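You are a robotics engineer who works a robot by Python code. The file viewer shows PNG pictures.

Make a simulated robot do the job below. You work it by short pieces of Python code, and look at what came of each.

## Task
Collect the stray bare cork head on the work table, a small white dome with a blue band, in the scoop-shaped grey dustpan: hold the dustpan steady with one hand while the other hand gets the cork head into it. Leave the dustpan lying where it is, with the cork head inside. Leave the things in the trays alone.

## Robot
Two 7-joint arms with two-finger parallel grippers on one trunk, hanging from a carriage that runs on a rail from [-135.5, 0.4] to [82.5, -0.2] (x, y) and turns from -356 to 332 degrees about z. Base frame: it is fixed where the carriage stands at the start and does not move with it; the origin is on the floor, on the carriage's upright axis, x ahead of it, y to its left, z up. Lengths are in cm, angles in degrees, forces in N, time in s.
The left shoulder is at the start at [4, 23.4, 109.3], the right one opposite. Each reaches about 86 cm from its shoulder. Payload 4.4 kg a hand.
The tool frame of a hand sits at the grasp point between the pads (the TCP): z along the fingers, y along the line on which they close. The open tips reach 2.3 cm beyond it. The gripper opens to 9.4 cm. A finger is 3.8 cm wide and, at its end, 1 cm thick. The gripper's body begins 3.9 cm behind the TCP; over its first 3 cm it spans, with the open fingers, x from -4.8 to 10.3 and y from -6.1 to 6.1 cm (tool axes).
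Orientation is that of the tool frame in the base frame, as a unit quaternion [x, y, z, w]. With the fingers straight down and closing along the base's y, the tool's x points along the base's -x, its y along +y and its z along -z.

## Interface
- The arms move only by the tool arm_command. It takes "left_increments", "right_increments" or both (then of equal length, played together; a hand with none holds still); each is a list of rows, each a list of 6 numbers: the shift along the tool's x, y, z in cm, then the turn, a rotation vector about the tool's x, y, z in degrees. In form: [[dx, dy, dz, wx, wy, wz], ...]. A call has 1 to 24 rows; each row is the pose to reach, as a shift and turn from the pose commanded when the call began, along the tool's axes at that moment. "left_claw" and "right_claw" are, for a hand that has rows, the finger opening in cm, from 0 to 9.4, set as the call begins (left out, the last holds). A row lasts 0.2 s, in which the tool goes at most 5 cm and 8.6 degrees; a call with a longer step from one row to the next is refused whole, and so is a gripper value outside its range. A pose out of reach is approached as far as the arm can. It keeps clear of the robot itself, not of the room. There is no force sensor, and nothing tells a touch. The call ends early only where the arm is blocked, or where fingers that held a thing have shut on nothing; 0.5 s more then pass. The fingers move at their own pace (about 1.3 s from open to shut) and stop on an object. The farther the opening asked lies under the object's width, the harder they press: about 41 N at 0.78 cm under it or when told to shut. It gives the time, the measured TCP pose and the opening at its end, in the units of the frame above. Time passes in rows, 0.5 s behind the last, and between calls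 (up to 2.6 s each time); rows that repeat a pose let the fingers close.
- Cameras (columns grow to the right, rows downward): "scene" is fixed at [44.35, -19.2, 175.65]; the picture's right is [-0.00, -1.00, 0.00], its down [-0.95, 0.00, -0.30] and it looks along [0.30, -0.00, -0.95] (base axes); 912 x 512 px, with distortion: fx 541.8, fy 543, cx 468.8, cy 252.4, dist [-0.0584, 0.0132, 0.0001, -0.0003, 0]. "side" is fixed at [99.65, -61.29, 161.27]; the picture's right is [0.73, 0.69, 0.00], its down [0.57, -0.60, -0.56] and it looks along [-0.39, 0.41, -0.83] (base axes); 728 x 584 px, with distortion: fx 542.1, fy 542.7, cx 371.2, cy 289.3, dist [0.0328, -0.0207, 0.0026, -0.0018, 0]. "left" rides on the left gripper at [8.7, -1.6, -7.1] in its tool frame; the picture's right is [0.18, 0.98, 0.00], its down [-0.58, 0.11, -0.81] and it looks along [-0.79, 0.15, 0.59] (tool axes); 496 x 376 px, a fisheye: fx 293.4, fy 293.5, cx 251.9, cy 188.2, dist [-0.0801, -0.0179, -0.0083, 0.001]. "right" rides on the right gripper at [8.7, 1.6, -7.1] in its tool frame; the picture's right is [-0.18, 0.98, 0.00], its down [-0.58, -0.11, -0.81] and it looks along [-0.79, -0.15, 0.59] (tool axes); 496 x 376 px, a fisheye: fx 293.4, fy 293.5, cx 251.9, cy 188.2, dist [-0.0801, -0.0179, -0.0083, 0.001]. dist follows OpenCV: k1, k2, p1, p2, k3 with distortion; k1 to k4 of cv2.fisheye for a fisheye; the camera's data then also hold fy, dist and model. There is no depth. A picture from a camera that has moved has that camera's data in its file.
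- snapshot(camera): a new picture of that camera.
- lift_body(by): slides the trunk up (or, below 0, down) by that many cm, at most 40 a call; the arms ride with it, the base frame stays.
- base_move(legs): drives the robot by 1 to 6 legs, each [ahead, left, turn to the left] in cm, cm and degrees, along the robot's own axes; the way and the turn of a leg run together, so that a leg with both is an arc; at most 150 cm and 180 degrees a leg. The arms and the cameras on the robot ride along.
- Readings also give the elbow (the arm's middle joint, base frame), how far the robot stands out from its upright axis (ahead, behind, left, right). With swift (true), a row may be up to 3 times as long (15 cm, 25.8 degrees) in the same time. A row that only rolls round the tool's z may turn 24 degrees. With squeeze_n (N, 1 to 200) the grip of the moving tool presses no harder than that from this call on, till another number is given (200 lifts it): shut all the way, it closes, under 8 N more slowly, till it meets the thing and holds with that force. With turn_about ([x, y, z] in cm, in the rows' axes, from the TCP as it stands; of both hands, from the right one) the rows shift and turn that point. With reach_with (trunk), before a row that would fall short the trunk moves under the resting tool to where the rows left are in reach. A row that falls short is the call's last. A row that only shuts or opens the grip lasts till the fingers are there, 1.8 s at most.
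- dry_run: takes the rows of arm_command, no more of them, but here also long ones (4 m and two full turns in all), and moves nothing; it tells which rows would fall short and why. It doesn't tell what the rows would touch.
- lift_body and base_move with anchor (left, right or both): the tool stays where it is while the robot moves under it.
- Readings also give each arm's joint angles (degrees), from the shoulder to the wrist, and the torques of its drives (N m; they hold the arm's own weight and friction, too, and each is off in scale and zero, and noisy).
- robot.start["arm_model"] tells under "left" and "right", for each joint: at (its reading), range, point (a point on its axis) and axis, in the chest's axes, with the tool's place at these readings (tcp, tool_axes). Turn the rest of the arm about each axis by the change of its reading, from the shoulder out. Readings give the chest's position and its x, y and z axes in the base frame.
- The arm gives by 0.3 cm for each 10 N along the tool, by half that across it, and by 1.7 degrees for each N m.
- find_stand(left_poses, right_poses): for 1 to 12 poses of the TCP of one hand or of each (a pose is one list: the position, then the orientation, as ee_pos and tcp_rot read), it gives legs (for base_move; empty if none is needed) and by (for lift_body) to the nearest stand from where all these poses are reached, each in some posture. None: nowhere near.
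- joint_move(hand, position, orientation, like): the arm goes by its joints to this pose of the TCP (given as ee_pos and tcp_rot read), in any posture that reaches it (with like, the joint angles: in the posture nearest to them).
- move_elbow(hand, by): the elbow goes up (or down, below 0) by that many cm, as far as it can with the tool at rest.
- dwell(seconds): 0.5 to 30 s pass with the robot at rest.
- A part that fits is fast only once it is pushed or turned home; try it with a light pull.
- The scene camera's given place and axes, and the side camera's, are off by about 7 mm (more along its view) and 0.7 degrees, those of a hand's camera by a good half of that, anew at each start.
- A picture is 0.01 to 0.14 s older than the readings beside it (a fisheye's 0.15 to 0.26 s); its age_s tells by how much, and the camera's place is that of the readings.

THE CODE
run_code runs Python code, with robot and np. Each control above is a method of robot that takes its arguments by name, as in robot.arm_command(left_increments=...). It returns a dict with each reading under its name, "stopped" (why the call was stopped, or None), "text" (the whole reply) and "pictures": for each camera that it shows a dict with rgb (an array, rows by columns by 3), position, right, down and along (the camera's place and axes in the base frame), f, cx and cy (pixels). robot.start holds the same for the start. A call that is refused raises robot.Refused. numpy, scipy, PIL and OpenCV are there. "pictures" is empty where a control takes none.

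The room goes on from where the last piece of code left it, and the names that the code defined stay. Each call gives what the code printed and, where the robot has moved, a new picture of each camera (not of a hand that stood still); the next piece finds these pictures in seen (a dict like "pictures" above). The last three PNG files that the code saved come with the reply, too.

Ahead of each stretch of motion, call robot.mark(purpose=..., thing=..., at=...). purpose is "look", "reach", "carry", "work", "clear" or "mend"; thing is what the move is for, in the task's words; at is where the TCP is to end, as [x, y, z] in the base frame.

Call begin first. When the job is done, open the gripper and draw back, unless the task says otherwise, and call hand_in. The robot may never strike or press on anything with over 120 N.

Request:
begin()

```text
The code runs in /workdir/runs/start0.
clock: 0.0
left_ee_pos: [51.1, 2.7, 108.32]
left_tcp_rot: [0.0, 1.0, 0.0, -0.001]
left_gripper_width: 9.42
left_joint angles: [90.0, 15.2, -64.8, 91.1, 90.5, -115.2, 75.9]
left_joint torques: [22.91, -0.67, 9.71, -0.53, -0.23, -0.28, 0.06]
left_elbow: [40.95, 30.73, 110.68]
right_ee_pos: [38.94, -35.82, 104.81]
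right_tcp_rot: [-0.001, 1.0, -0.001, 0.001]
right_gripper_width: 9.38
right_joint angles: [72.4, 69.3, -47.3, 123.5, 99.7, -115.2, 53.9]
right_joint torques: [13.8, 1.83, 6.62, -1.92, -0.05, 0.13, -0.02]
right_elbow: [19.24, -57.94, 106.59]
trunk travel left (down, up): [-23.0, 54.0]
robot x, y, heading: [-0.08, -0.03, 0.4]
stands out: [55.9, 9.4, 38.1, 65.6]
chest position: [-0.05, 0.04, 109.26]
chest axes: [[1.0, 0.0, 0.0], [0.0, 1.0, 0.0], [0.0, 0.0, 1.0]]
at 0 s; pictures: scene, right, left, side
```

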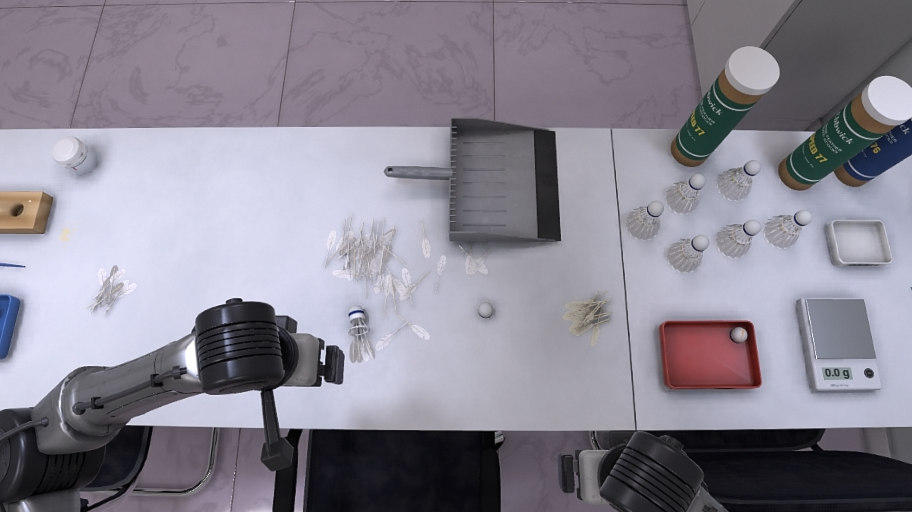

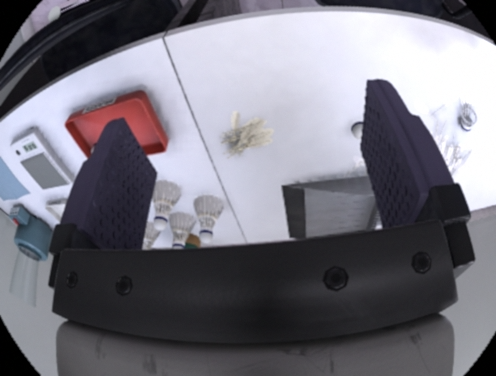

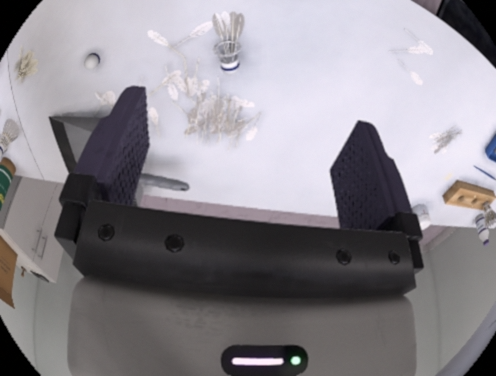

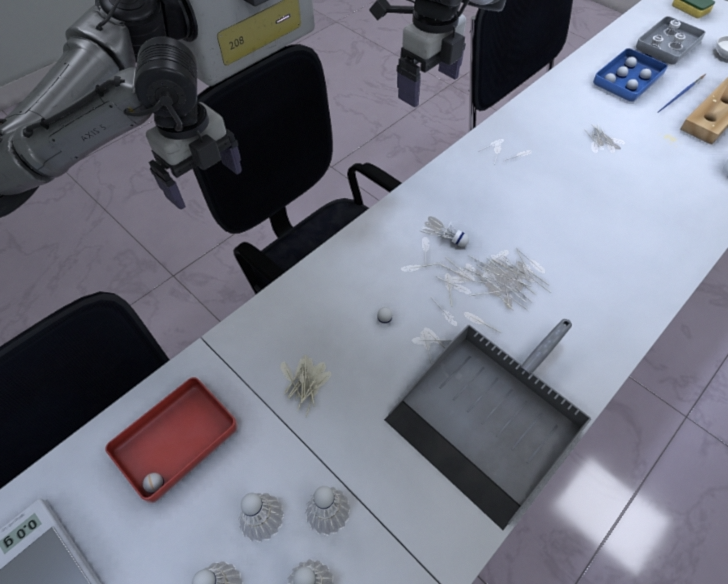

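```python
from PIL import Image
import cv2
from scipy.spatial.transform import Rotation as R, Slerp
P=robot.start['pictures']
for k,v in P.items():
    print(k,{a:b for a,b in v.items() if a!='rgb'})
print(robot.start['arm_model'])
def crop(p,box,s,name):
    Image.fromarray(p['rgb']).crop(box).resize((int((box[2]-box[0])*s),int((box[3]-box[1])*s)),Image.LANCZOS).save(name)
crop(P['scene'],(330,90,630,370),4,'a.png')
crop(P['side'],(340,200,620,550),3.5,'b.png')
crop(P['left'],(0,0,270,220),4,'c.png')
```

```text
scene {'position': array([ 44.35, -19.2 , 175.65]), 'right': array([-0.0042, -1.    ,  0.    ]), 'down': array([-0.955 ,  0.004 , -0.2967]), 'along': array([ 0.2967, -0.0013, -0.955 ]), 'f': 541.8, 'cx': 468.8, 'cy': 252.4, 'fy': 543.0, 'dist': array([-0.0584,  0.0132,  0.0001, -0.0003,  0.    ]), 'model': 'radial', 'age_s': 0.113}
right {'position': array([ 30.34, -34.17, 111.85]), 'right': array([1.828e-01, 9.832e-01, 6.000e-04]), 'down': array([ 0.5809, -0.1084,  0.8067]), 'along': array([ 0.7931, -0.1472, -0.591 ]), 'f': 293.4, 'cx': 251.9, 'cy': 188.2, 'fy': 293.5, 'dist': array([-0.0801, -0.0179, -0.0083,  0.001 ]), 'model': 'fisheye', 'age_s': 0.229}
left {'position': array([ 42.44,   1.14, 115.32]), 'right': array([-0.1839,  0.983 ,  0.0013]), 'down': array([0.5813, 0.1077, 0.8065]), 'along': array([ 0.7926,  0.1491, -0.5912]), 'f': 293.4, 'cx': 251.9, 'cy': 188.2, 'fy': 293.5, 'dist': array([-0.0801, -0.0179, -0.0083,  0.001 ]), 'model': 'fisheye', 'age_s': 0.178}
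side {'position': array([ 99.65, -61.29, 161.27]), 'right': array([0.7271, 0.6865, 0.    ]), 'down': array([ 0.5677, -0.6013, -0.5624]), 'along': array([-0.3861,  0.4089, -0.8269]), 'f': 542.1, 'cx': 371.2, 'cy': 289.3, 'fy': 542.7, 'dist': array([ 0.0328, -0.0207,  0.0026, -0.0018,  0.    ]), 'model': 'radial', 'age_s': 0.135}
{'left': {'at': [89.98, 15.23, -64.83, 91.06, 90.48, -115.17, 75.94], 'range': [[-66.0, 170.0], [-23.0, 147.0], [-147.0, 147.0], [2.0, 144.0], [-164.0, 164.0], [-115.0, 115.0], [-172.0, 172.0]], 'point': [[4.0, 16.14, 0.0], [4.0, 23.44, 0.0], [14.84, 26.39, 0.0], [40.88, 30.54, 1.32], [46.2, 22.17, 5.77], [51.07, 2.73, 15.18], [51.07, 2.73, 9.68]], 'axis': [[0.0, -1.0, 0.0], [0.0004, 0.0, 1.0], [-0.9649, -0.2626, 0.0004], [0.1114, -0.4104, -0.9051], [-0.22, 0.878, -0.4252], [-0.97, -0.243, 0.0001], [0.0001, -0.0001, 1.0]], 'slides': [False, False, False, False, False, False, False], 'tcp': [51.07, 2.74, -1.02], 'tool_axes': [[-1.0, -0.0001, 0.0001], [-0.0001, 1.0, 0.0001], [-0.0001, 0.0001, -1.0]]}, 'right': {'at': [72.35, 69.33, -47.25, 123.5, 99.66, -115.17, 53.94], 'range': [[-66.0, 170.0], [-23.0, 147.0], [-147.0, 147.0], [2.0, 144.0], [-164.0, 164.0], [-115.0, 115.0], [-172.0, 172.0]], 'point': [[4.0, -16.14, 0.0], [4.0, -23.43, 0.0], [7.78, -33.95, -1.2], [19.29, -57.66, -2.63], [27.19, -52.02, 2.27], [38.96, -35.81, 11.67], [38.97, -35.82, 6.17]], 'axis': [[0.0, -1.0, 0.0], [-0.3032, 0.0, -0.9529], [0.3364, -0.9356, -0.107], [-0.3826, -0.2396, 0.8923], [0.5319, 0.7326, 0.4248], [0.809, -0.5879, 0.0009], [0.0004, -0.001, -1.0]], 'slides': [False, False, False, False, False, False, False], 'tcp': [38.97, -35.83, -4.53], 'tool_axes': [[-1.0, -0.0009, -0.0004], [-0.0009, 1.0, -0.001], [0.0004, -0.001, -1.0]]}}
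at 0 s; pictures: a.png, b.png, c.png
```

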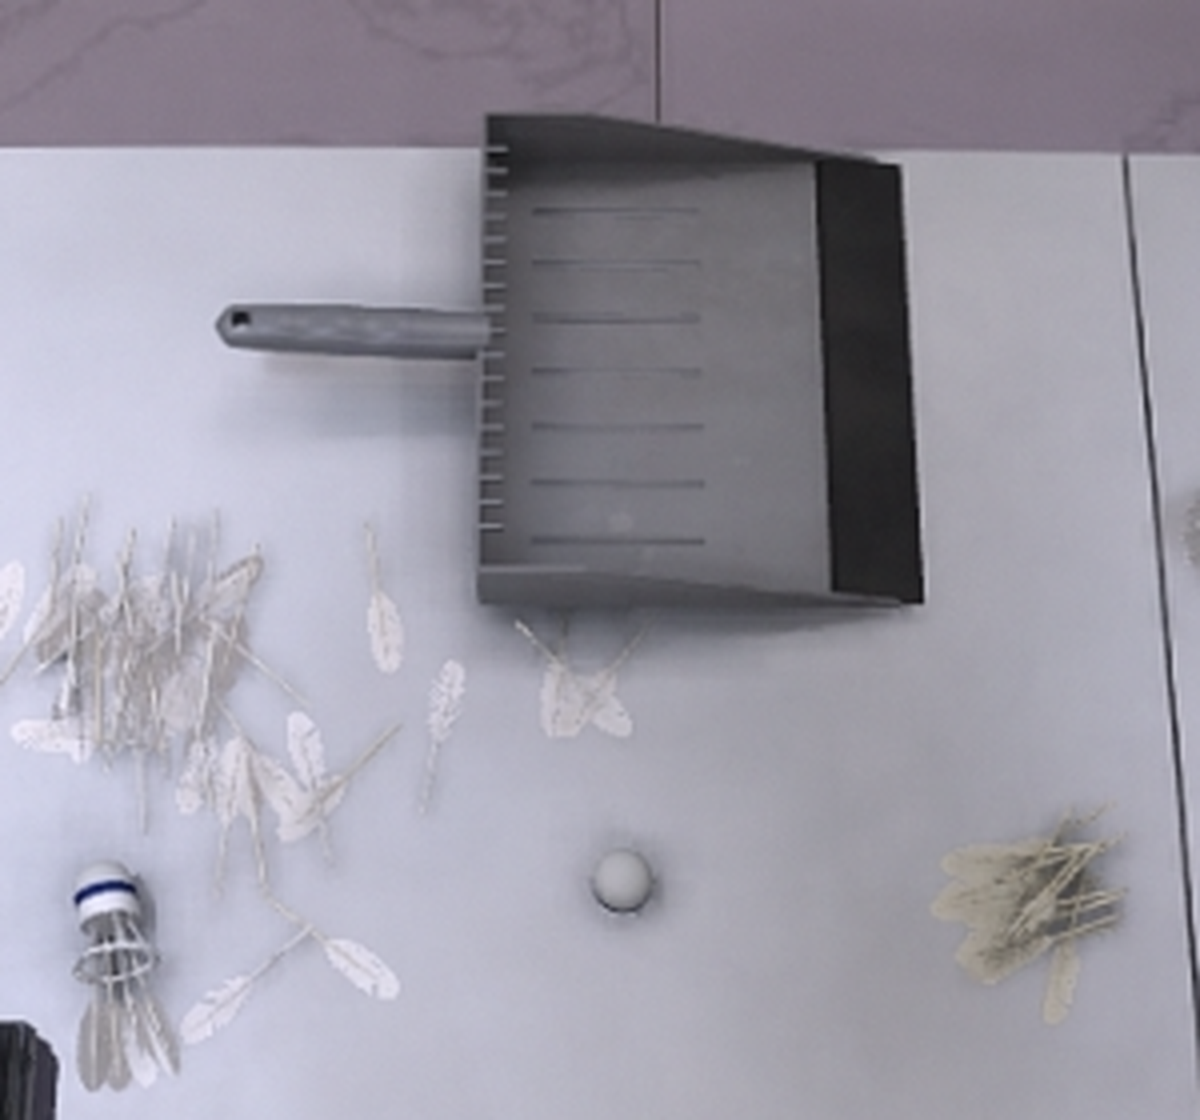

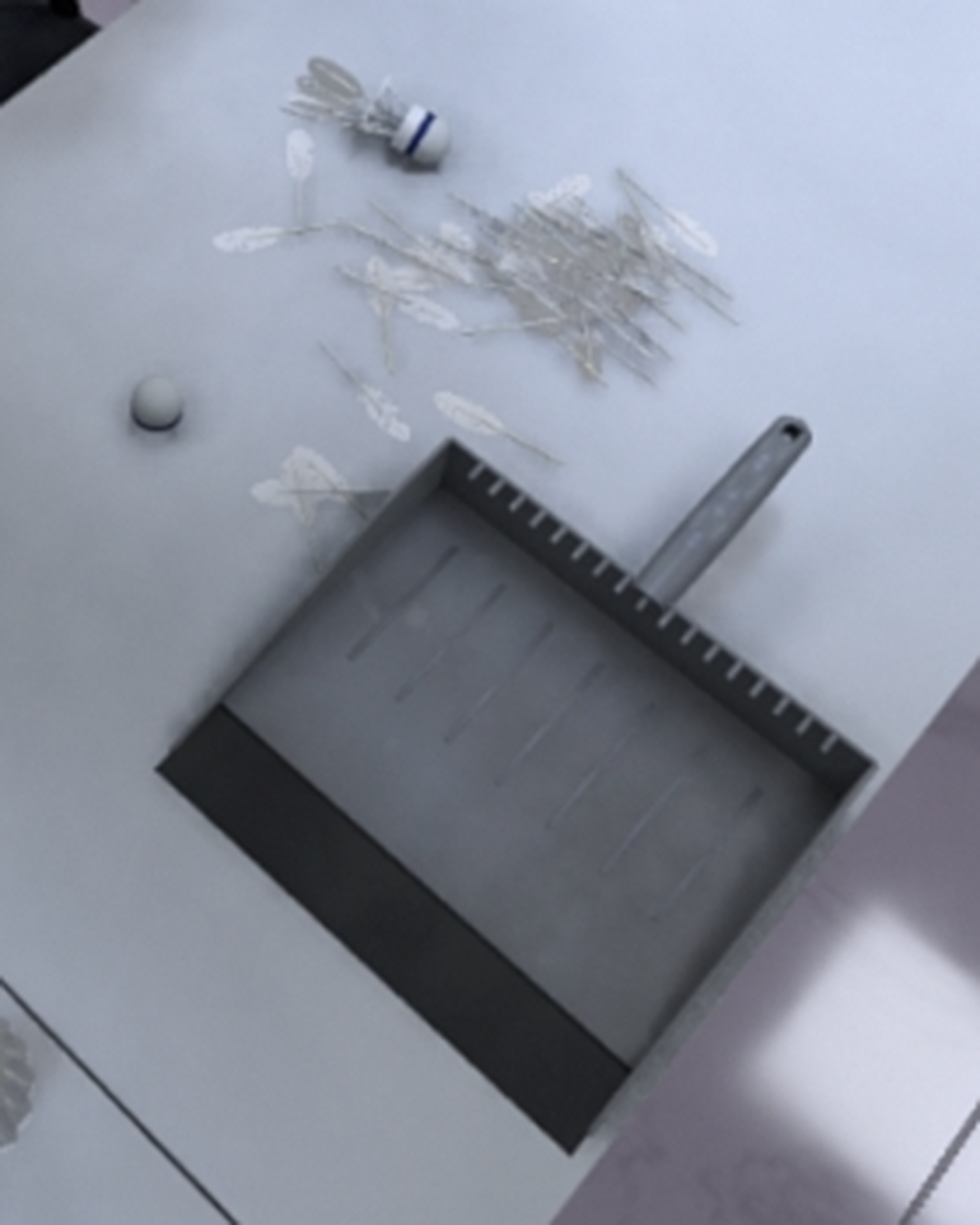

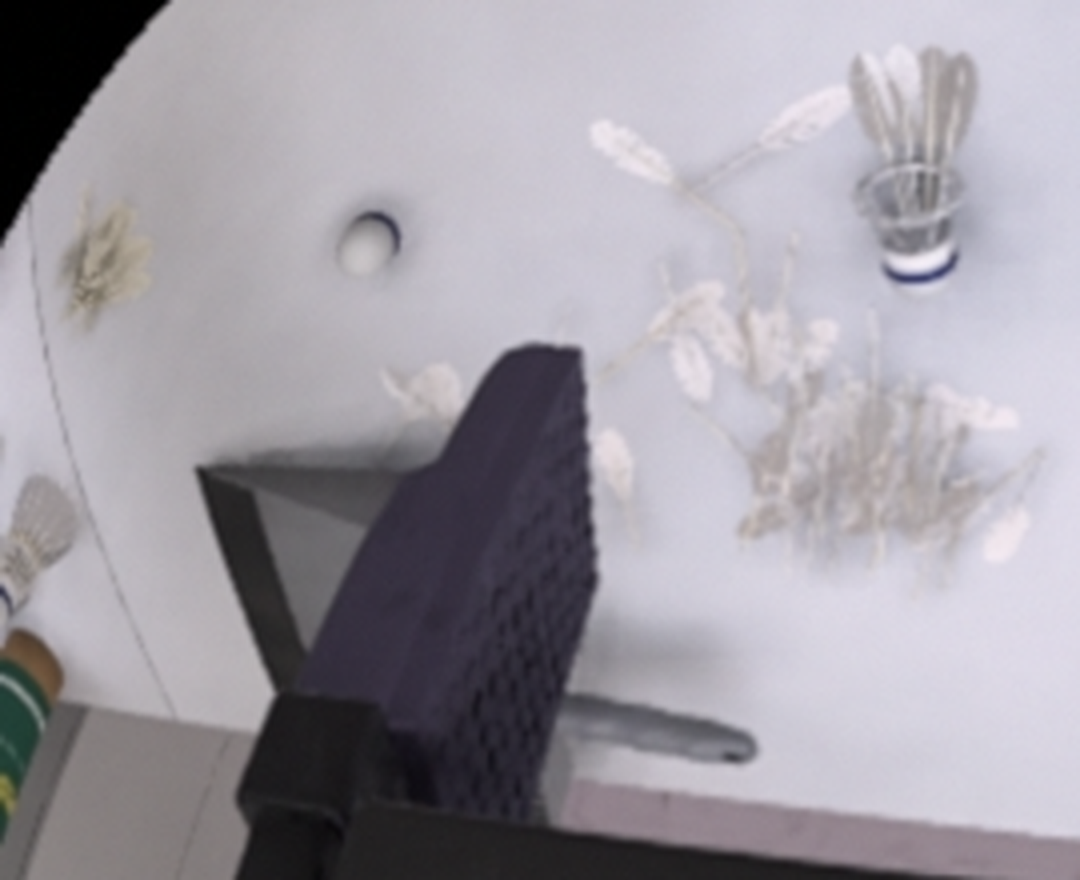

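```python
def K(p): return np.array([[p['f'],0,p['cx']],[0,p['fy'],p['cy']],[0,0,1.]])
def ray(p,uv):
    a=np.array(uv,float).reshape(1,1,2)
    if p['model']=='fisheye': n=cv2.fisheye.undistortPoints(a,K(p),np.array(p['dist'],float)).ravel()
    else: n=cv2.undistortPoints(a,K(p),np.array(p['dist'],float)).ravel()
    d=p['right']*n[0]+p['down']*n[1]+p['along']
    return np.array(p['position']),d/np.linalg.norm(d)
def proj(p,X):
    X=np.array(X,float).reshape(-1,3)-p['position']
    c=np.stack([X@p['right'],X@p['down'],X@p['along']],1).reshape(-1,1,3)
    if p['model']=='fisheye': u,_=cv2.fisheye.projectPoints(c,np.zeros(3),np.zeros(3),K(p),np.array(p['dist'],float))
    else: u,_=cv2.projectPoints(c,np.zeros(3),np.zeros(3),K(p),np.array(p['dist'],float))
    return u.reshape(-1,2)
def tri(obs):
    A=np.zeros((3,3));b=np.zeros(3);rs=[]
    for p,uv in obs:
        o,d=ray(p,uv);M=np.eye(3)-np.outer(d,d);A+=M;b+=M@o;rs.append((o,M))
    X=np.linalg.solve(A,b)
    return X.round(2),[round(np.linalg.norm(M@(X-o)),2) for o,M in rs]
def atz(p,uv,z):
    o,d=ray(p,uv);return (o+d*(z-o[2])/d[2]).round(2)
sc=lambda x,y:(P['scene'],(330+x/4-.5,90+y/4-.5))
sd=lambda x,y:(P['side'],(340+x/3.5-.5,200+y/3.5-.5))
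lf=lambda x,y:(P['left'],(x/4-.5,y/4-.5))
pts={'cork':[sc(623,878),sd(157,401),lf(367,246)],
'lipnear':[sc(923,603),sd(156,768),lf(196,467),(P['right'],(282,185))],
'lipfar':[sc(901,165),sd(571,1156)],
'hole':[sc(240,319),sd(792,431),lf(737,752)],
'backnear':[sc(479,568),sd(451,438)],
'backfar':[sc(487,114),sd(877,765)],
'handleroot':[sc(482,334),sd(655,594)],
'lipinnear':[sc(833,590),sd(222,705)],
'lipinfar':[sc(817,161),sd(630,1071)],
'rib':[sc(704,541),sd(349,659)],
'rib2':[sc(531,541),sd(457,548)],
'shut':[sc(106,887),sd(426,137),lf(919,266)],
}
for k,v in pts.items(): print(k,tri(v),tri(v[:2]))
crop(P['right'],(200,60,496,260),4,'a.png')
crop(P['scene'],(465,290,505,330),16,'b.png')
crop(P['side'],(365,295,405,335),16,'c.png')
```

```text
cork (array([ 64.88, -21.87,  75.79]), [np.float64(0.76), np.float64(0.65), np.float64(0.14)]) (array([ 64.8 , -21.84,  75.57]), [np.float64(0.7), np.float64(0.7)])
lipnear (array([ 78.46, -36.63,  75.55]), [np.float64(0.83), np.float64(0.61), np.float64(0.42), np.float64(0.44)]) (array([ 78.34, -36.67,  75.48]), [np.float64(0.71), np.float64(0.71)])
lipfar (array([102.32, -37.  ,  75.65]), [np.float64(0.58), np.float64(0.58)]) (array([102.32, -37.  ,  75.65]), [np.float64(0.58), np.float64(0.58)])
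hole (array([90.94, -3.83, 80.8 ]), [np.float64(0.36), np.float64(0.31), np.float64(0.05)]) (array([90.94, -3.85, 80.79]), [np.float64(0.34), np.float64(0.34)])
backnear (array([ 78.66, -15.27,  79.77]), [np.float64(0.56), np.float64(0.56)]) (array([ 78.66, -15.27,  79.77]), [np.float64(0.56), np.float64(0.56)])
backfar (array([102.73, -15.63,  79.94]), [np.float64(0.43), np.float64(0.43)]) (array([102.73, -15.63,  79.94]), [np.float64(0.43), np.float64(0.43)])
handleroot (array([ 90.8 , -15.34,  79.62]), [np.float64(0.56), np.float64(0.56)]) (array([ 90.8 , -15.34,  79.62]), [np.float64(0.56), np.float64(0.56)])
lipinnear (array([ 78.75, -32.31,  76.07]), [np.float64(0.59), np.float64(0.59)]) (array([ 78.75, -32.31,  76.07]), [np.float64(0.59), np.float64(0.59)])
lipinfar (array([102.24, -32.61,  76.11]), [np.float64(0.49), np.float64(0.49)]) (array([102.24, -32.61,  76.11]), [np.float64(0.49), np.float64(0.49)])
rib (array([ 81.54, -26.14,  75.52]), [np.float64(0.6), np.float64(0.6)]) (array([ 81.54, -26.14,  75.52]), [np.float64(0.6), np.float64(0.6)])
rib2 (array([ 81.65, -17.64,  75.31]), [np.float64(0.59), np.float64(0.59)]) (array([ 81.65, -17.64,  75.31]), [np.float64(0.59), np.float64(0.59)])
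shut (array([64.42,  1.93, 76.39]), [np.float64(0.6), np.float64(0.42), np.float64(0.24)]) (array([64.27,  2.19, 75.81]), [np.float64(0.47), np.float64(0.47)])
at 0 s; pictures: a.png, b.png, c.png
```

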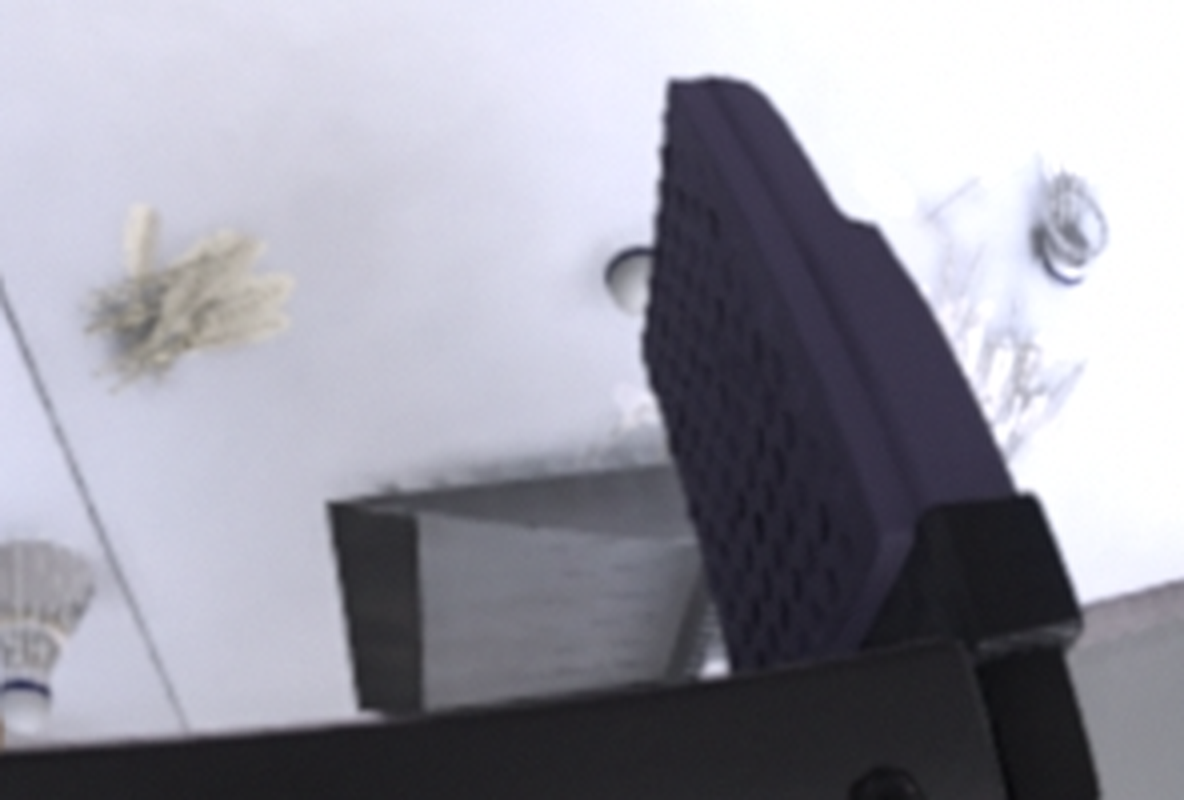

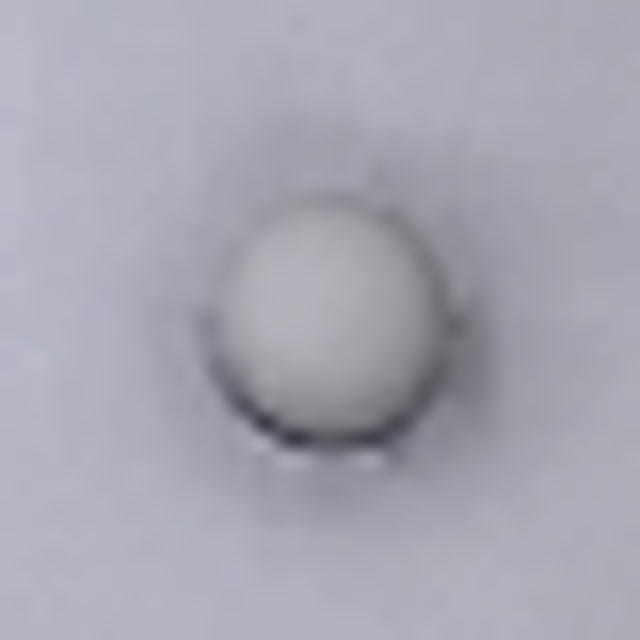

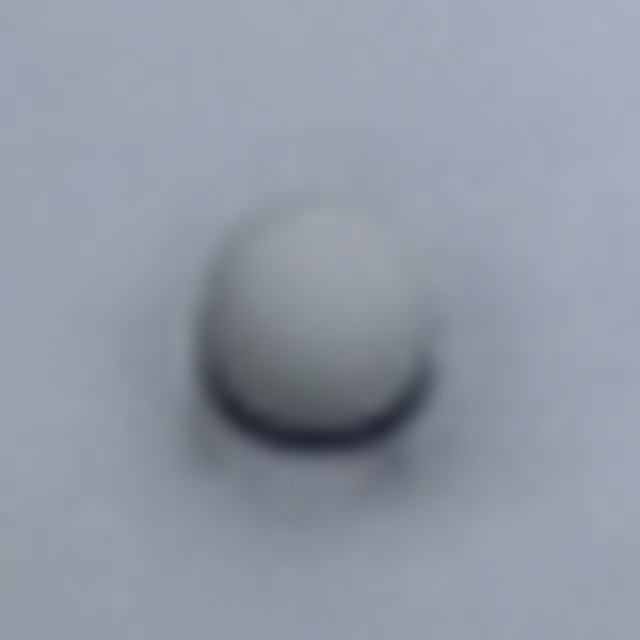

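```python
def Rdown(yaw,tilt=0,tdir=0):
    # yaw about base z from the standard down pose; tilt: fingers lean toward the direction tdir
    ax=np.array([np.sin(np.radians(tdir)),-np.cos(np.radians(tdir)),0])
    return R.from_rotvec(ax*np.radians(tilt))*R.from_euler('z',yaw,degrees=True)*R.from_quat([0,1,0,0])
def pose(p,r): return list(map(float,p))+list(map(float,r.as_quat()))
for ly in(-90,90):
  for lt in (0,20):
    L=[pose([90.8,-8,z],Rdown(ly,lt,-90)) for z in (80,90)]
    Rr=[pose([64.9,-21.9,z],Rdown(0)) for z in (77,88)]+[pose([88,-25,z],Rdown(0)) for z in (77.5,88)]
    r=robot.find_stand(left_poses=L,right_poses=Rr);print(ly,lt,r['text'])
crop(P['side'],(100,0,480,320),3,'a.png')
crop(P['scene'],(200,380,760,512),2.5,'b.png')
for z in (80,85,90,95,100): print(z,'chair top',atz(P['side'],(300,45),z),atz(P['side'],(205,93),z),'trunk',atz(P['side'],(312,30),z),atz(P['side'],(208,84),z))
print(proj(P['side'],[[0,0,109],[9,0,109],[9,0,100],[9,0,90]]))
```

```text
-90 0 legs: [[37.79, -0.11, 0.0], [0.0, 0.0, -15.0]]
by: 0.0
-90 20 legs: [[37.79, -0.11, 0.0], [0.0, 0.0, -15.0]]
by: 0.0
90 0 legs: [[37.79, -0.11, 0.0], [0.0, 0.0, -15.0]]
by: 0.0
90 20 legs: [[37.79, -0.11, 0.0], [0.0, 0.0, -15.0]]
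by: 0.0
80 chair top [-4.42 22.07 80.  ] [-6.07 -7.07 80.  ] trunk [-7.22 28.97 80.  ] [-8.36 -4.44 80.  ]
85 chair top [ 1.98 16.94 85.  ] [  0.44 -10.4   85.  ] trunk [-0.65 23.42 85.  ] [-1.72 -7.93 85.  ]
90 chair top [ 8.38 11.81 90.  ] [  6.94 -13.74  90.  ] trunk [ 5.93 17.87 90.  ] [  4.93 -11.43  90.  ]
95 chair top [14.79  6.68 95.  ] [ 13.44 -17.07  95.  ] trunk [12.5  12.31 95.  ] [ 11.57 -14.93  95.  ]
100 chair top [ 21.19   1.55 100.  ] [ 19.95 -20.41 100.  ] trunk [ 19.08   6.76 100.  ] [ 18.22 -18.43 100.  ]
[[215.21959798 -38.27698077]
 [244.80788368 -22.01912166]
 [253.54054988  24.17831071]
 [261.92787312  68.63003521]]
at 0 s; pictures: scene, side, a.png, b.png
```

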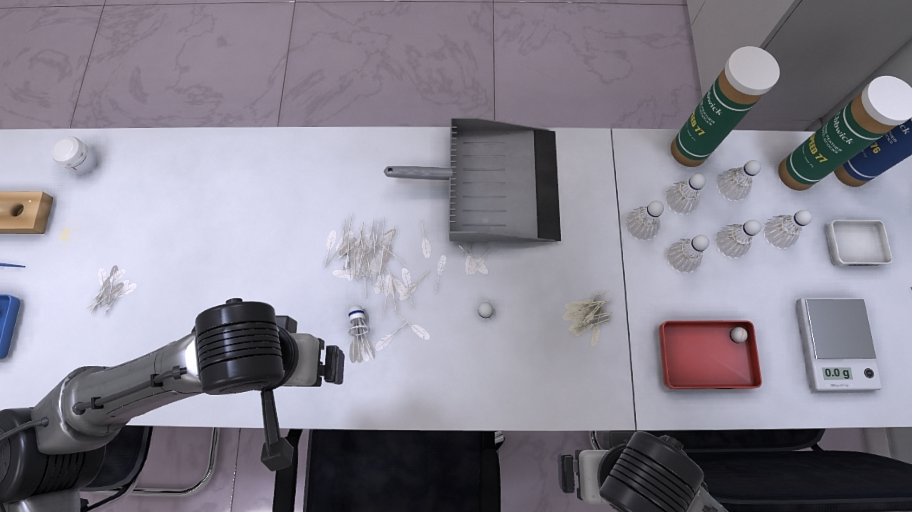

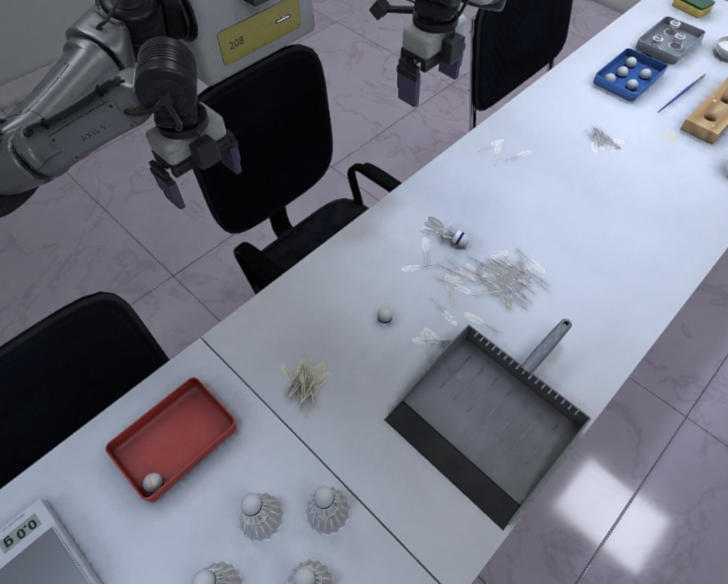

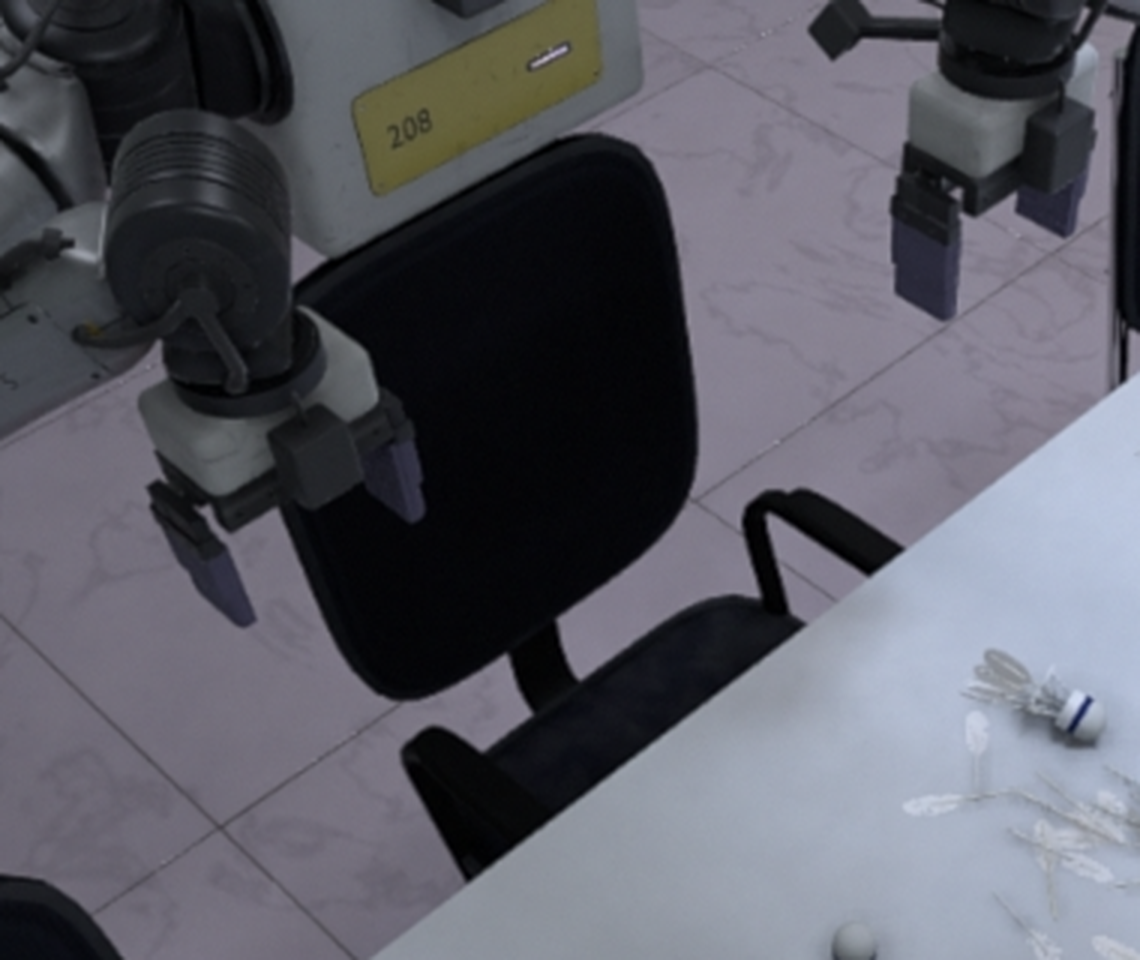

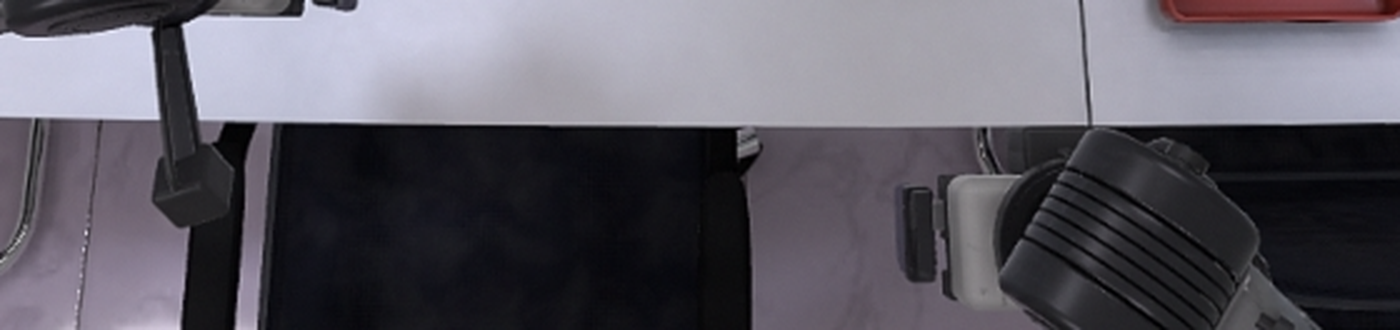

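```python
robot.mark(purpose='reach',thing='grey dustpan',at=[91.1,2.7,118.3])
r=robot.lift_body(by=10);print(r['text'])
```

```text
clock: 1.9
left_ee_pos: [51.08, 2.71, 118.21]
left_tcp_rot: [0.0, 1.0, 0.0, -0.001]
left_gripper_width: 9.42
left_joint angles: [89.4, 15.3, -64.7, 91.3, 90.0, -115.2, 75.9]
left_joint torques: [23.04, -1.44, 10.0, -0.49, -0.12, -0.31, -0.05]
left_elbow: [41.03, 30.62, 120.67]
right_ee_pos: [38.93, -35.76, 114.58]
right_tcp_rot: [-0.001, 1.0, -0.001, 0.001]
right_gripper_width: 9.38
right_joint angles: [71.3, 69.3, -46.6, 123.7, 99.2, -115.1, 53.8]
right_joint torques: [14.03, 1.96, 7.1, -2.35, 0.12, -0.02, 0.07]
right_elbow: [19.41, -57.88, 116.73]
trunk travel left (down, up): [-33.0, 44.0]
robot x, y, heading: [-0.08, -0.03, 0.4]
stands out: [55.9, 9.4, 38.1, 65.6]
chest position: [-0.12, 0.03, 119.67]
chest axes: [[1.0, 0.0, -0.0002], [0.0, 1.0, 0.0001], [0.0002, -0.0001, 1.0]]
at 2 s; pictures: scene, right, left, side
```

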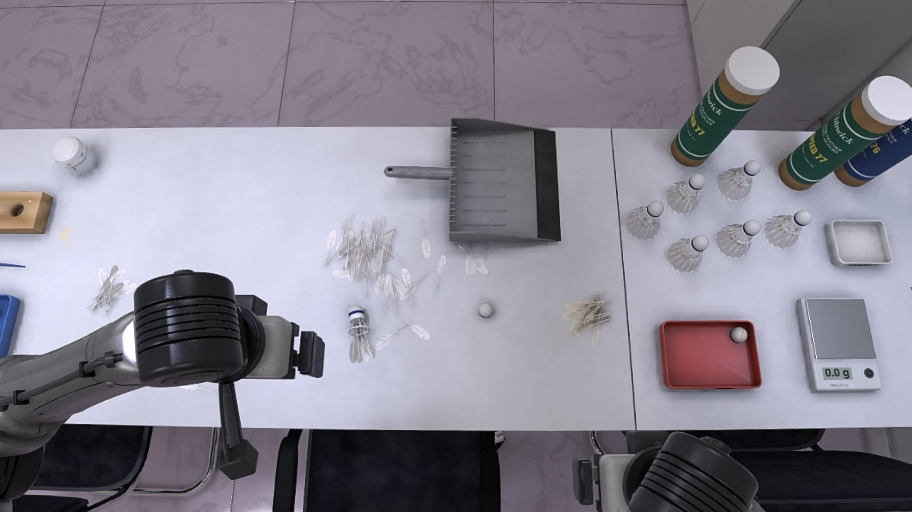

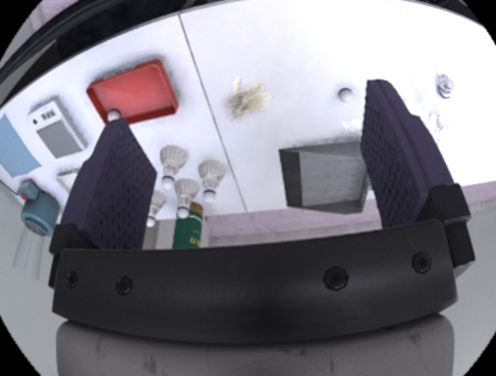

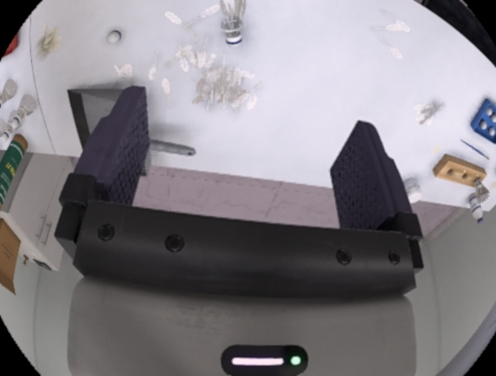

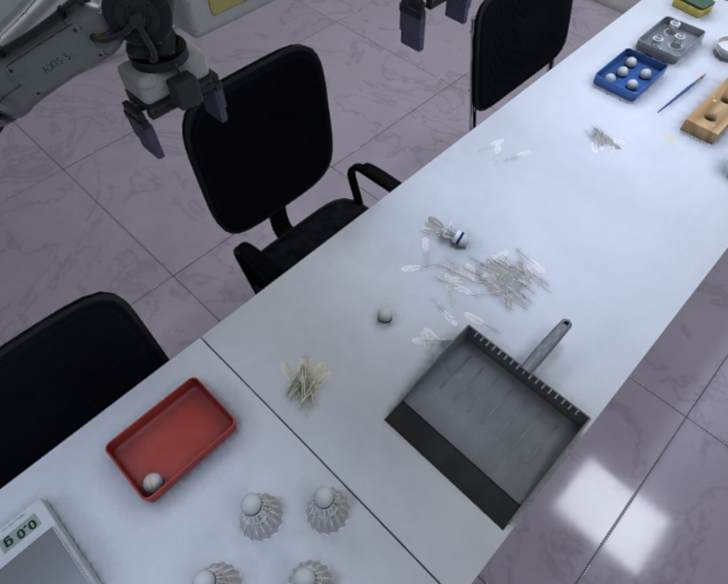

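```python
P1=dict(seen); last=r
from scipy.optimize import least_squares
AM=robot.start['arm_model']
def fk(h,q):
    m=AM[h];Rm=np.eye(3);t=np.zeros(3);ps=[]
    for i in range(7):
        a=np.array(m['axis'][i]);p=np.array(m['point'][i])
        ps.append(Rm@p+t)
        Ri=R.from_rotvec(a/np.linalg.norm(a)*np.radians(q[i]-m['at'][i])).as_matrix()
        t=t+Rm@(p-Ri@p);Rm=Rm@Ri
    return Rm@np.array(m['tcp'])+t,Rm@np.array(m['tool_axes']).T,ps
def ik(h,p,rot,chest,q0):
    rg=np.array(AM[h]['range']);q0=np.clip(q0,rg[:,0]+.1,rg[:,1]-.1)
    def f(q):
        a,b,_=fk(h,q)
        return np.r_[a+chest-p,30*(R.from_matrix(b)*rot.inv()).as_rotvec(),0.003*(q-q0)]
    s=least_squares(f,q0,bounds=(rg[:,0],rg[:,1]))
    return s.x.round(0),np.linalg.norm(s.fun[:6]).round(2),(fk(h,s.x)[2][3]+chest).round(0)
for x0 in (34,37,40):
    ch=np.array([x0,0,119.6])
    print(x0)
    print(ik('left',np.array([90.8,-8,80]),Rdown(-90),ch,r['left_joint angles']))
    for p in ([64.9,-21.9,90],[64.9,-21.9,77],[88,-25,77.5]): print(ik('right',np.array(p),Rdown(0),ch,r['right_joint angles']))
print('tube base',atz(P['scene'],(688,150),75),[atz(P['scene'],(752,70),z) for z in (95,100,105)])
```

```text
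34
(array([ 67.,  -5., -92.,  52.,  71., -76., -31.]), np.float64(0.01), array([ 72.,  17., 105.]))
(array([ 42.,  56., -65., 140.,  61., -98.,  76.]), np.float64(0.0), array([ 55., -53., 103.]))
(array([ 31.,  53., -73., 126.,  44., -84.,  70.]), np.float64(0.0), array([ 52., -51.,  99.]))
(array([ 50.,  39., -70.,  84.,  61., -80.,  42.]), np.float64(0.0), array([ 63., -44., 101.]))
37
(array([ 67.,  -1., -93.,  62.,  70., -77., -24.]), np.float64(0.0), array([ 75.,  20., 105.]))
(array([ 41.,  57., -67., 144.,  59., -98.,  79.]), np.float64(0.48), array([ 57., -53., 103.]))
(array([ 28.,  54., -74., 130.,  41., -85.,  73.]), np.float64(0.0), array([ 53., -52.,  99.]))
(array([ 48.,  42., -70.,  91.,  59., -81.,  46.]), np.float64(0.0), array([ 64., -46., 100.]))
40
(array([ 67.,   1., -95.,  70.,  69., -77., -18.]), np.float64(0.0), array([ 78.,  21., 104.]))
(array([ 43.,  58., -73., 144.,  59., -96.,  81.]), np.float64(2.81), array([ 60., -53., 104.]))
(array([ 25.,  55., -75., 133.,  38., -85.,  75.]), np.float64(0.0), array([ 55., -53.,  99.]))
(array([ 45.,  44., -70.,  97.,  58., -81.,  50.]), np.float64(0.0), array([ 65., -48., 100.]))
tube base [ 97.82 -65.3   75.  ] [array([103.19, -69.98,  95.  ]), array([ 99.55, -66.83, 100.  ]), array([ 95.9 , -63.68, 105.  ])]
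at 2 s; pictures: none, as the robot has not moved
```

```python
robot.mark(purpose='reach',thing='grey dustpan',at=[85.1,2.7,118.2])
r=robot.base_move(legs=[[34,0,0]]);print(r['text']);last=r
```

```text
clock: 4.4
left_ee_pos: [85.01, 2.87, 118.27]
left_tcp_rot: [-0.003, 1.0, 0.0, 0.0]
left_gripper_width: 9.42
left_joint angles: [89.5, 15.2, -64.7, 91.2, 90.1, -115.2, 75.9]
left_joint torques: [23.31, -0.48, 9.28, -0.4, -0.22, -0.15, -0.11]
left_elbow: [74.46, 30.41, 120.81]
right_ee_pos: [73.14, -35.6, 114.76]
right_tcp_rot: [-0.003, 1.0, -0.001, -0.001]
right_gripper_width: 9.38
right_joint angles: [71.4, 69.2, -46.5, 123.7, 99.3, -115.2, 53.9]
right_joint torques: [13.05, 2.42, 6.16, -1.9, -0.04, 0.13, -0.03]
right_elbow: [53.61, -57.64, 116.64]
trunk travel left (down, up): [-33.3, 43.7]
robot x, y, heading: [34.07, -0.27, 0.1]
stands out: [55.9, 9.4, 38.1, 65.6]
chest position: [34.04, -0.19, 119.64]
chest axes: [[1.0, 0.0057, 0.0002], [-0.0057, 1.0, 0.0], [-0.0002, 0.0, 1.0]]
at 4 s; pictures: scene, right, left, side
```

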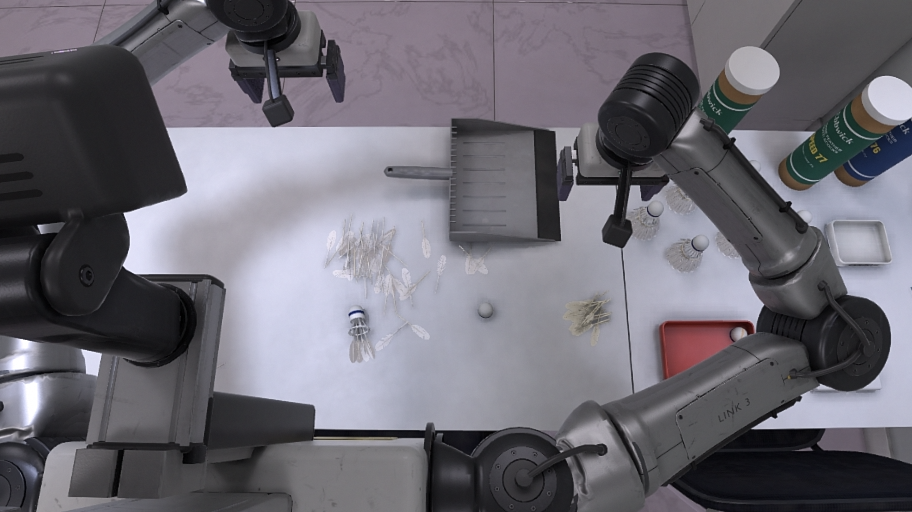

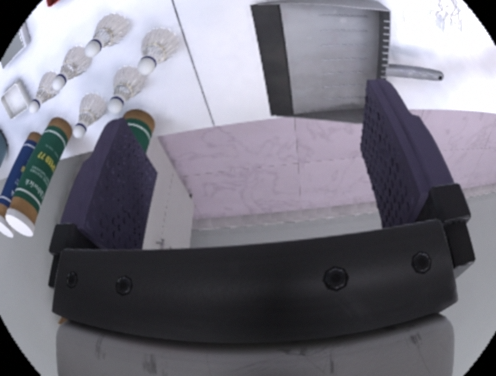

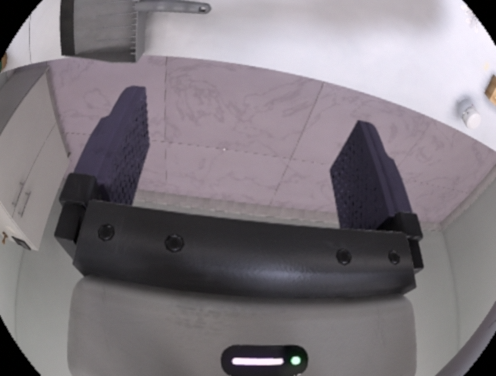

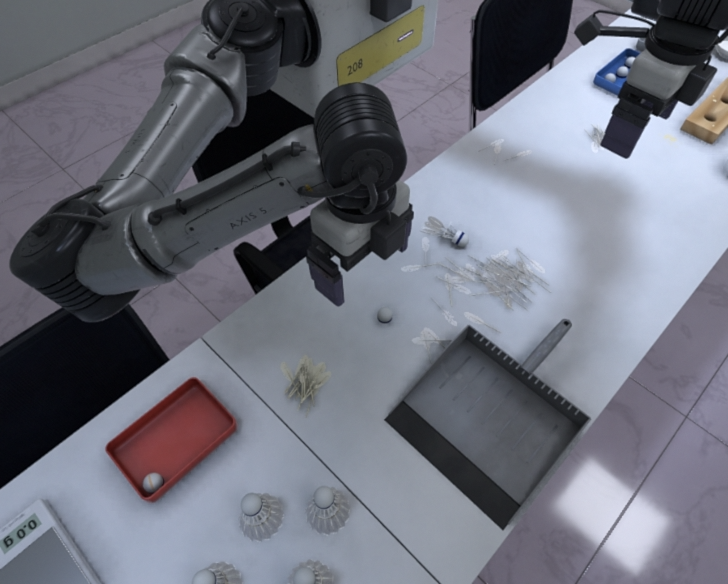

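```python
P2=dict(seen)
cmd={h:(np.array(last[h+'_ee_pos'],float),R.from_quat(last[h+'_tcp_rot'])) for h in('left','right')}
def rows(h,poses):
    p0,r0=cmd[h]
    return [[float(x) for x in np.r_[r0.inv().apply(np.array(p)-p0),np.degrees((r0.inv()*r).as_rotvec())]] for p,r in poses]
def ease(n):
    t=np.arange(1,n+1)/n
    return 0.35*t+0.65*(3*t**2-2*t**3)
def path(h,p1,r1,n,ctrl=()):
    p0,r0=cmd[h];C=[p0]+[np.array(c,float) for c in ctrl]+[np.array(p1,float)]
    sl=Slerp([0,1],R.concatenate([r0,r1]));out=[]
    for s in np.clip(ease(n),0,1):
        Q=C
        while len(Q)>1: Q=[(1-s)*a+s*b for a,b in zip(Q[:-1],Q[1:])]
        out.append((Q[0],sl(s)))
    return out
def go(L=None,Rr=None,**kw):
    global last
    a={}
    if L: a['left_increments']=rows('left',L)
    if Rr: a['right_increments']=rows('right',Rr)
    last=robot.arm_command(**a,**kw)
    for h,pp in(('left',L),('right',Rr)):
        if pp: cmd[h]=(np.array(pp[-1][0]),pp[-1][1]) if not last['stopped'] else (np.array(last[h+'_ee_pos']),R.from_quat(last[h+'_tcp_rot']))
    print('stopped',last['stopped']);print(last['text']);return last
Lp=path('left',[90.8,-8.5,88],Rdown(-90),15,[[90.8,-8.5,101]])
Rp=path('right',[64.9,-21.9,84],Rdown(0),15,[[69,-26,97]])
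print(robot.dry_run(left_increments=rows('left',Lp),right_increments=rows('right',Rp))['text'])
```

```text
every row is in reach
at 4 s; pictures: scene, side
```

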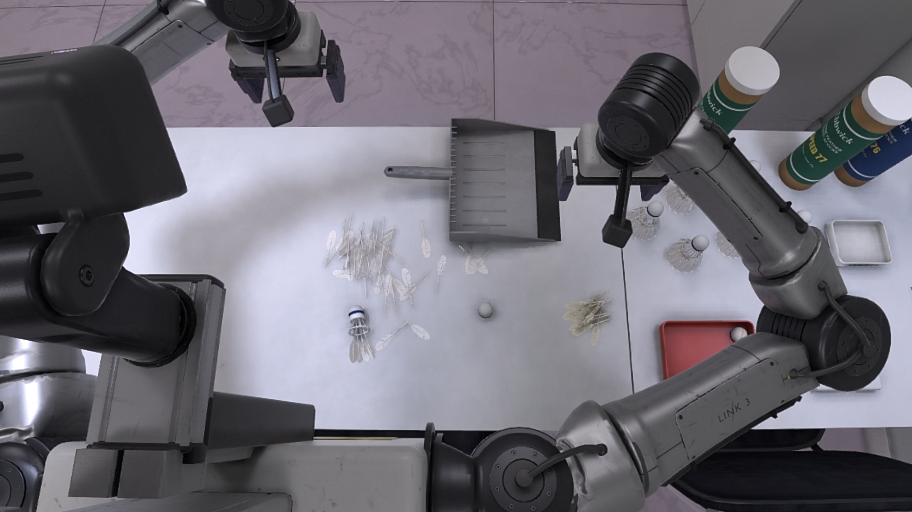

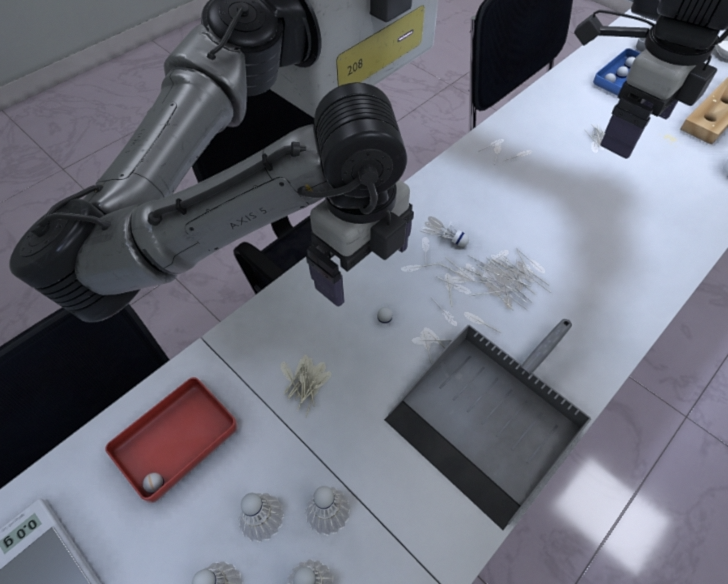

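```python
robot.mark(purpose='reach',thing='grey dustpan (left hand) and cork head (right hand)',at=[90.8,-8.5,88])
go(Lp,Rp,left_claw=6.0,right_claw=6.0)
```

```text
stopped None
clock: 7.8
left_ee_pos: [90.82, -8.52, 87.87]
left_tcp_rot: [0.706, 0.708, 0.0, -0.003]
left_gripper_width: 6.01
left_joint angles: [75.6, -2.6, -93.6, 60.1, 79.1, -80.7, -26.2]
left_joint torques: [24.61, -2.1, 8.88, 0.83, -0.44, -0.32, 0.13]
left_elbow: [74.17, 18.86, 110.26]
right_ee_pos: [64.88, -21.85, 84.08]
right_tcp_rot: [-0.003, 1.0, -0.001, -0.001]
right_gripper_width: 5.99
right_joint angles: [43.1, 56.0, -76.9, 134.4, 53.3, -88.6, 75.8]
right_joint torques: [11.79, 3.88, 5.51, 3.09, -0.01, 0.18, -0.1]
right_elbow: [54.74, -52.66, 103.09]
left joints allow a turn about the tool's z of: [140.0, -200.0]
right joints allow a turn about the tool's z of: [120.0, -270.0]
trunk travel left (down, up): [-33.3, 43.7]
robot x, y, heading: [34.12, -0.27, 0.1]
stands out: [62.0, 9.4, 29.4, 59.9]
chest position: [34.06, -0.2, 119.69]
chest axes: [[1.0, 0.0057, 0.0], [-0.0057, 1.0, -0.0001], [0.0, 0.0001, 1.0]]
at 8 s; pictures: scene, right, left, side
```

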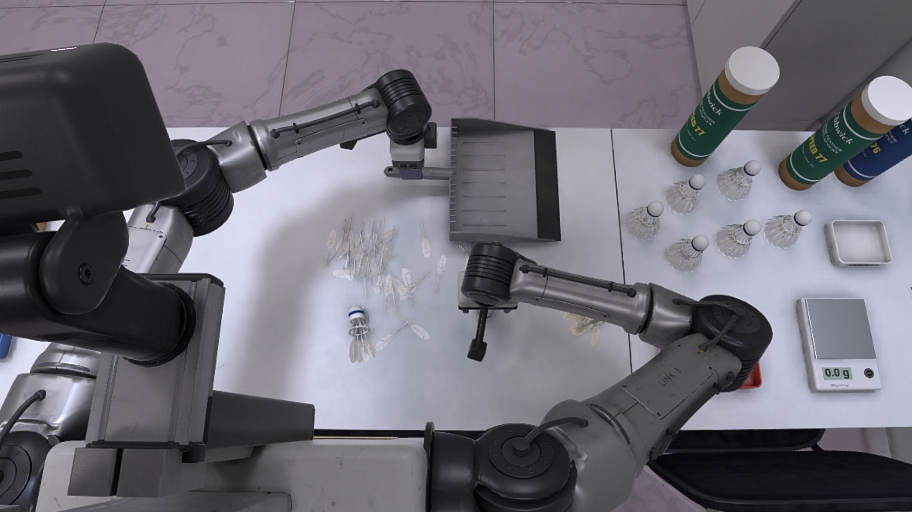

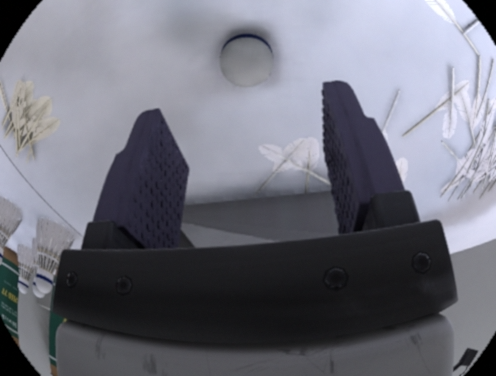

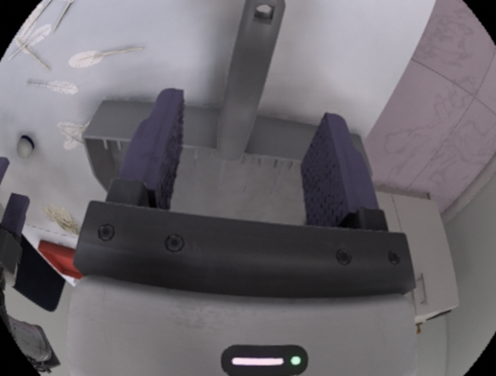

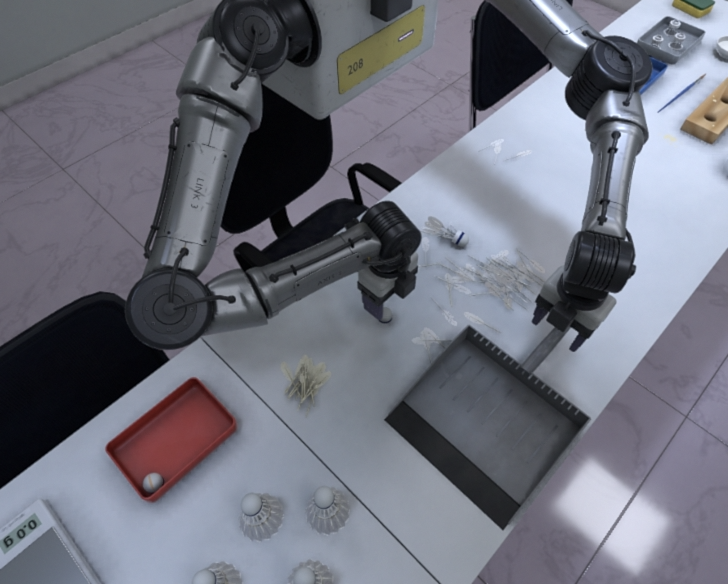

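```python
P3=dict(seen);r3=last
crop(P3['left'],(0,0,496,260),3,'a.png')
crop(P3['right'],(0,0,496,260),3,'b.png')
crop(P3['side'],(340,240,640,440),5,'c.png')
```

```text
at 8 s; pictures: a.png, b.png, c.png
```

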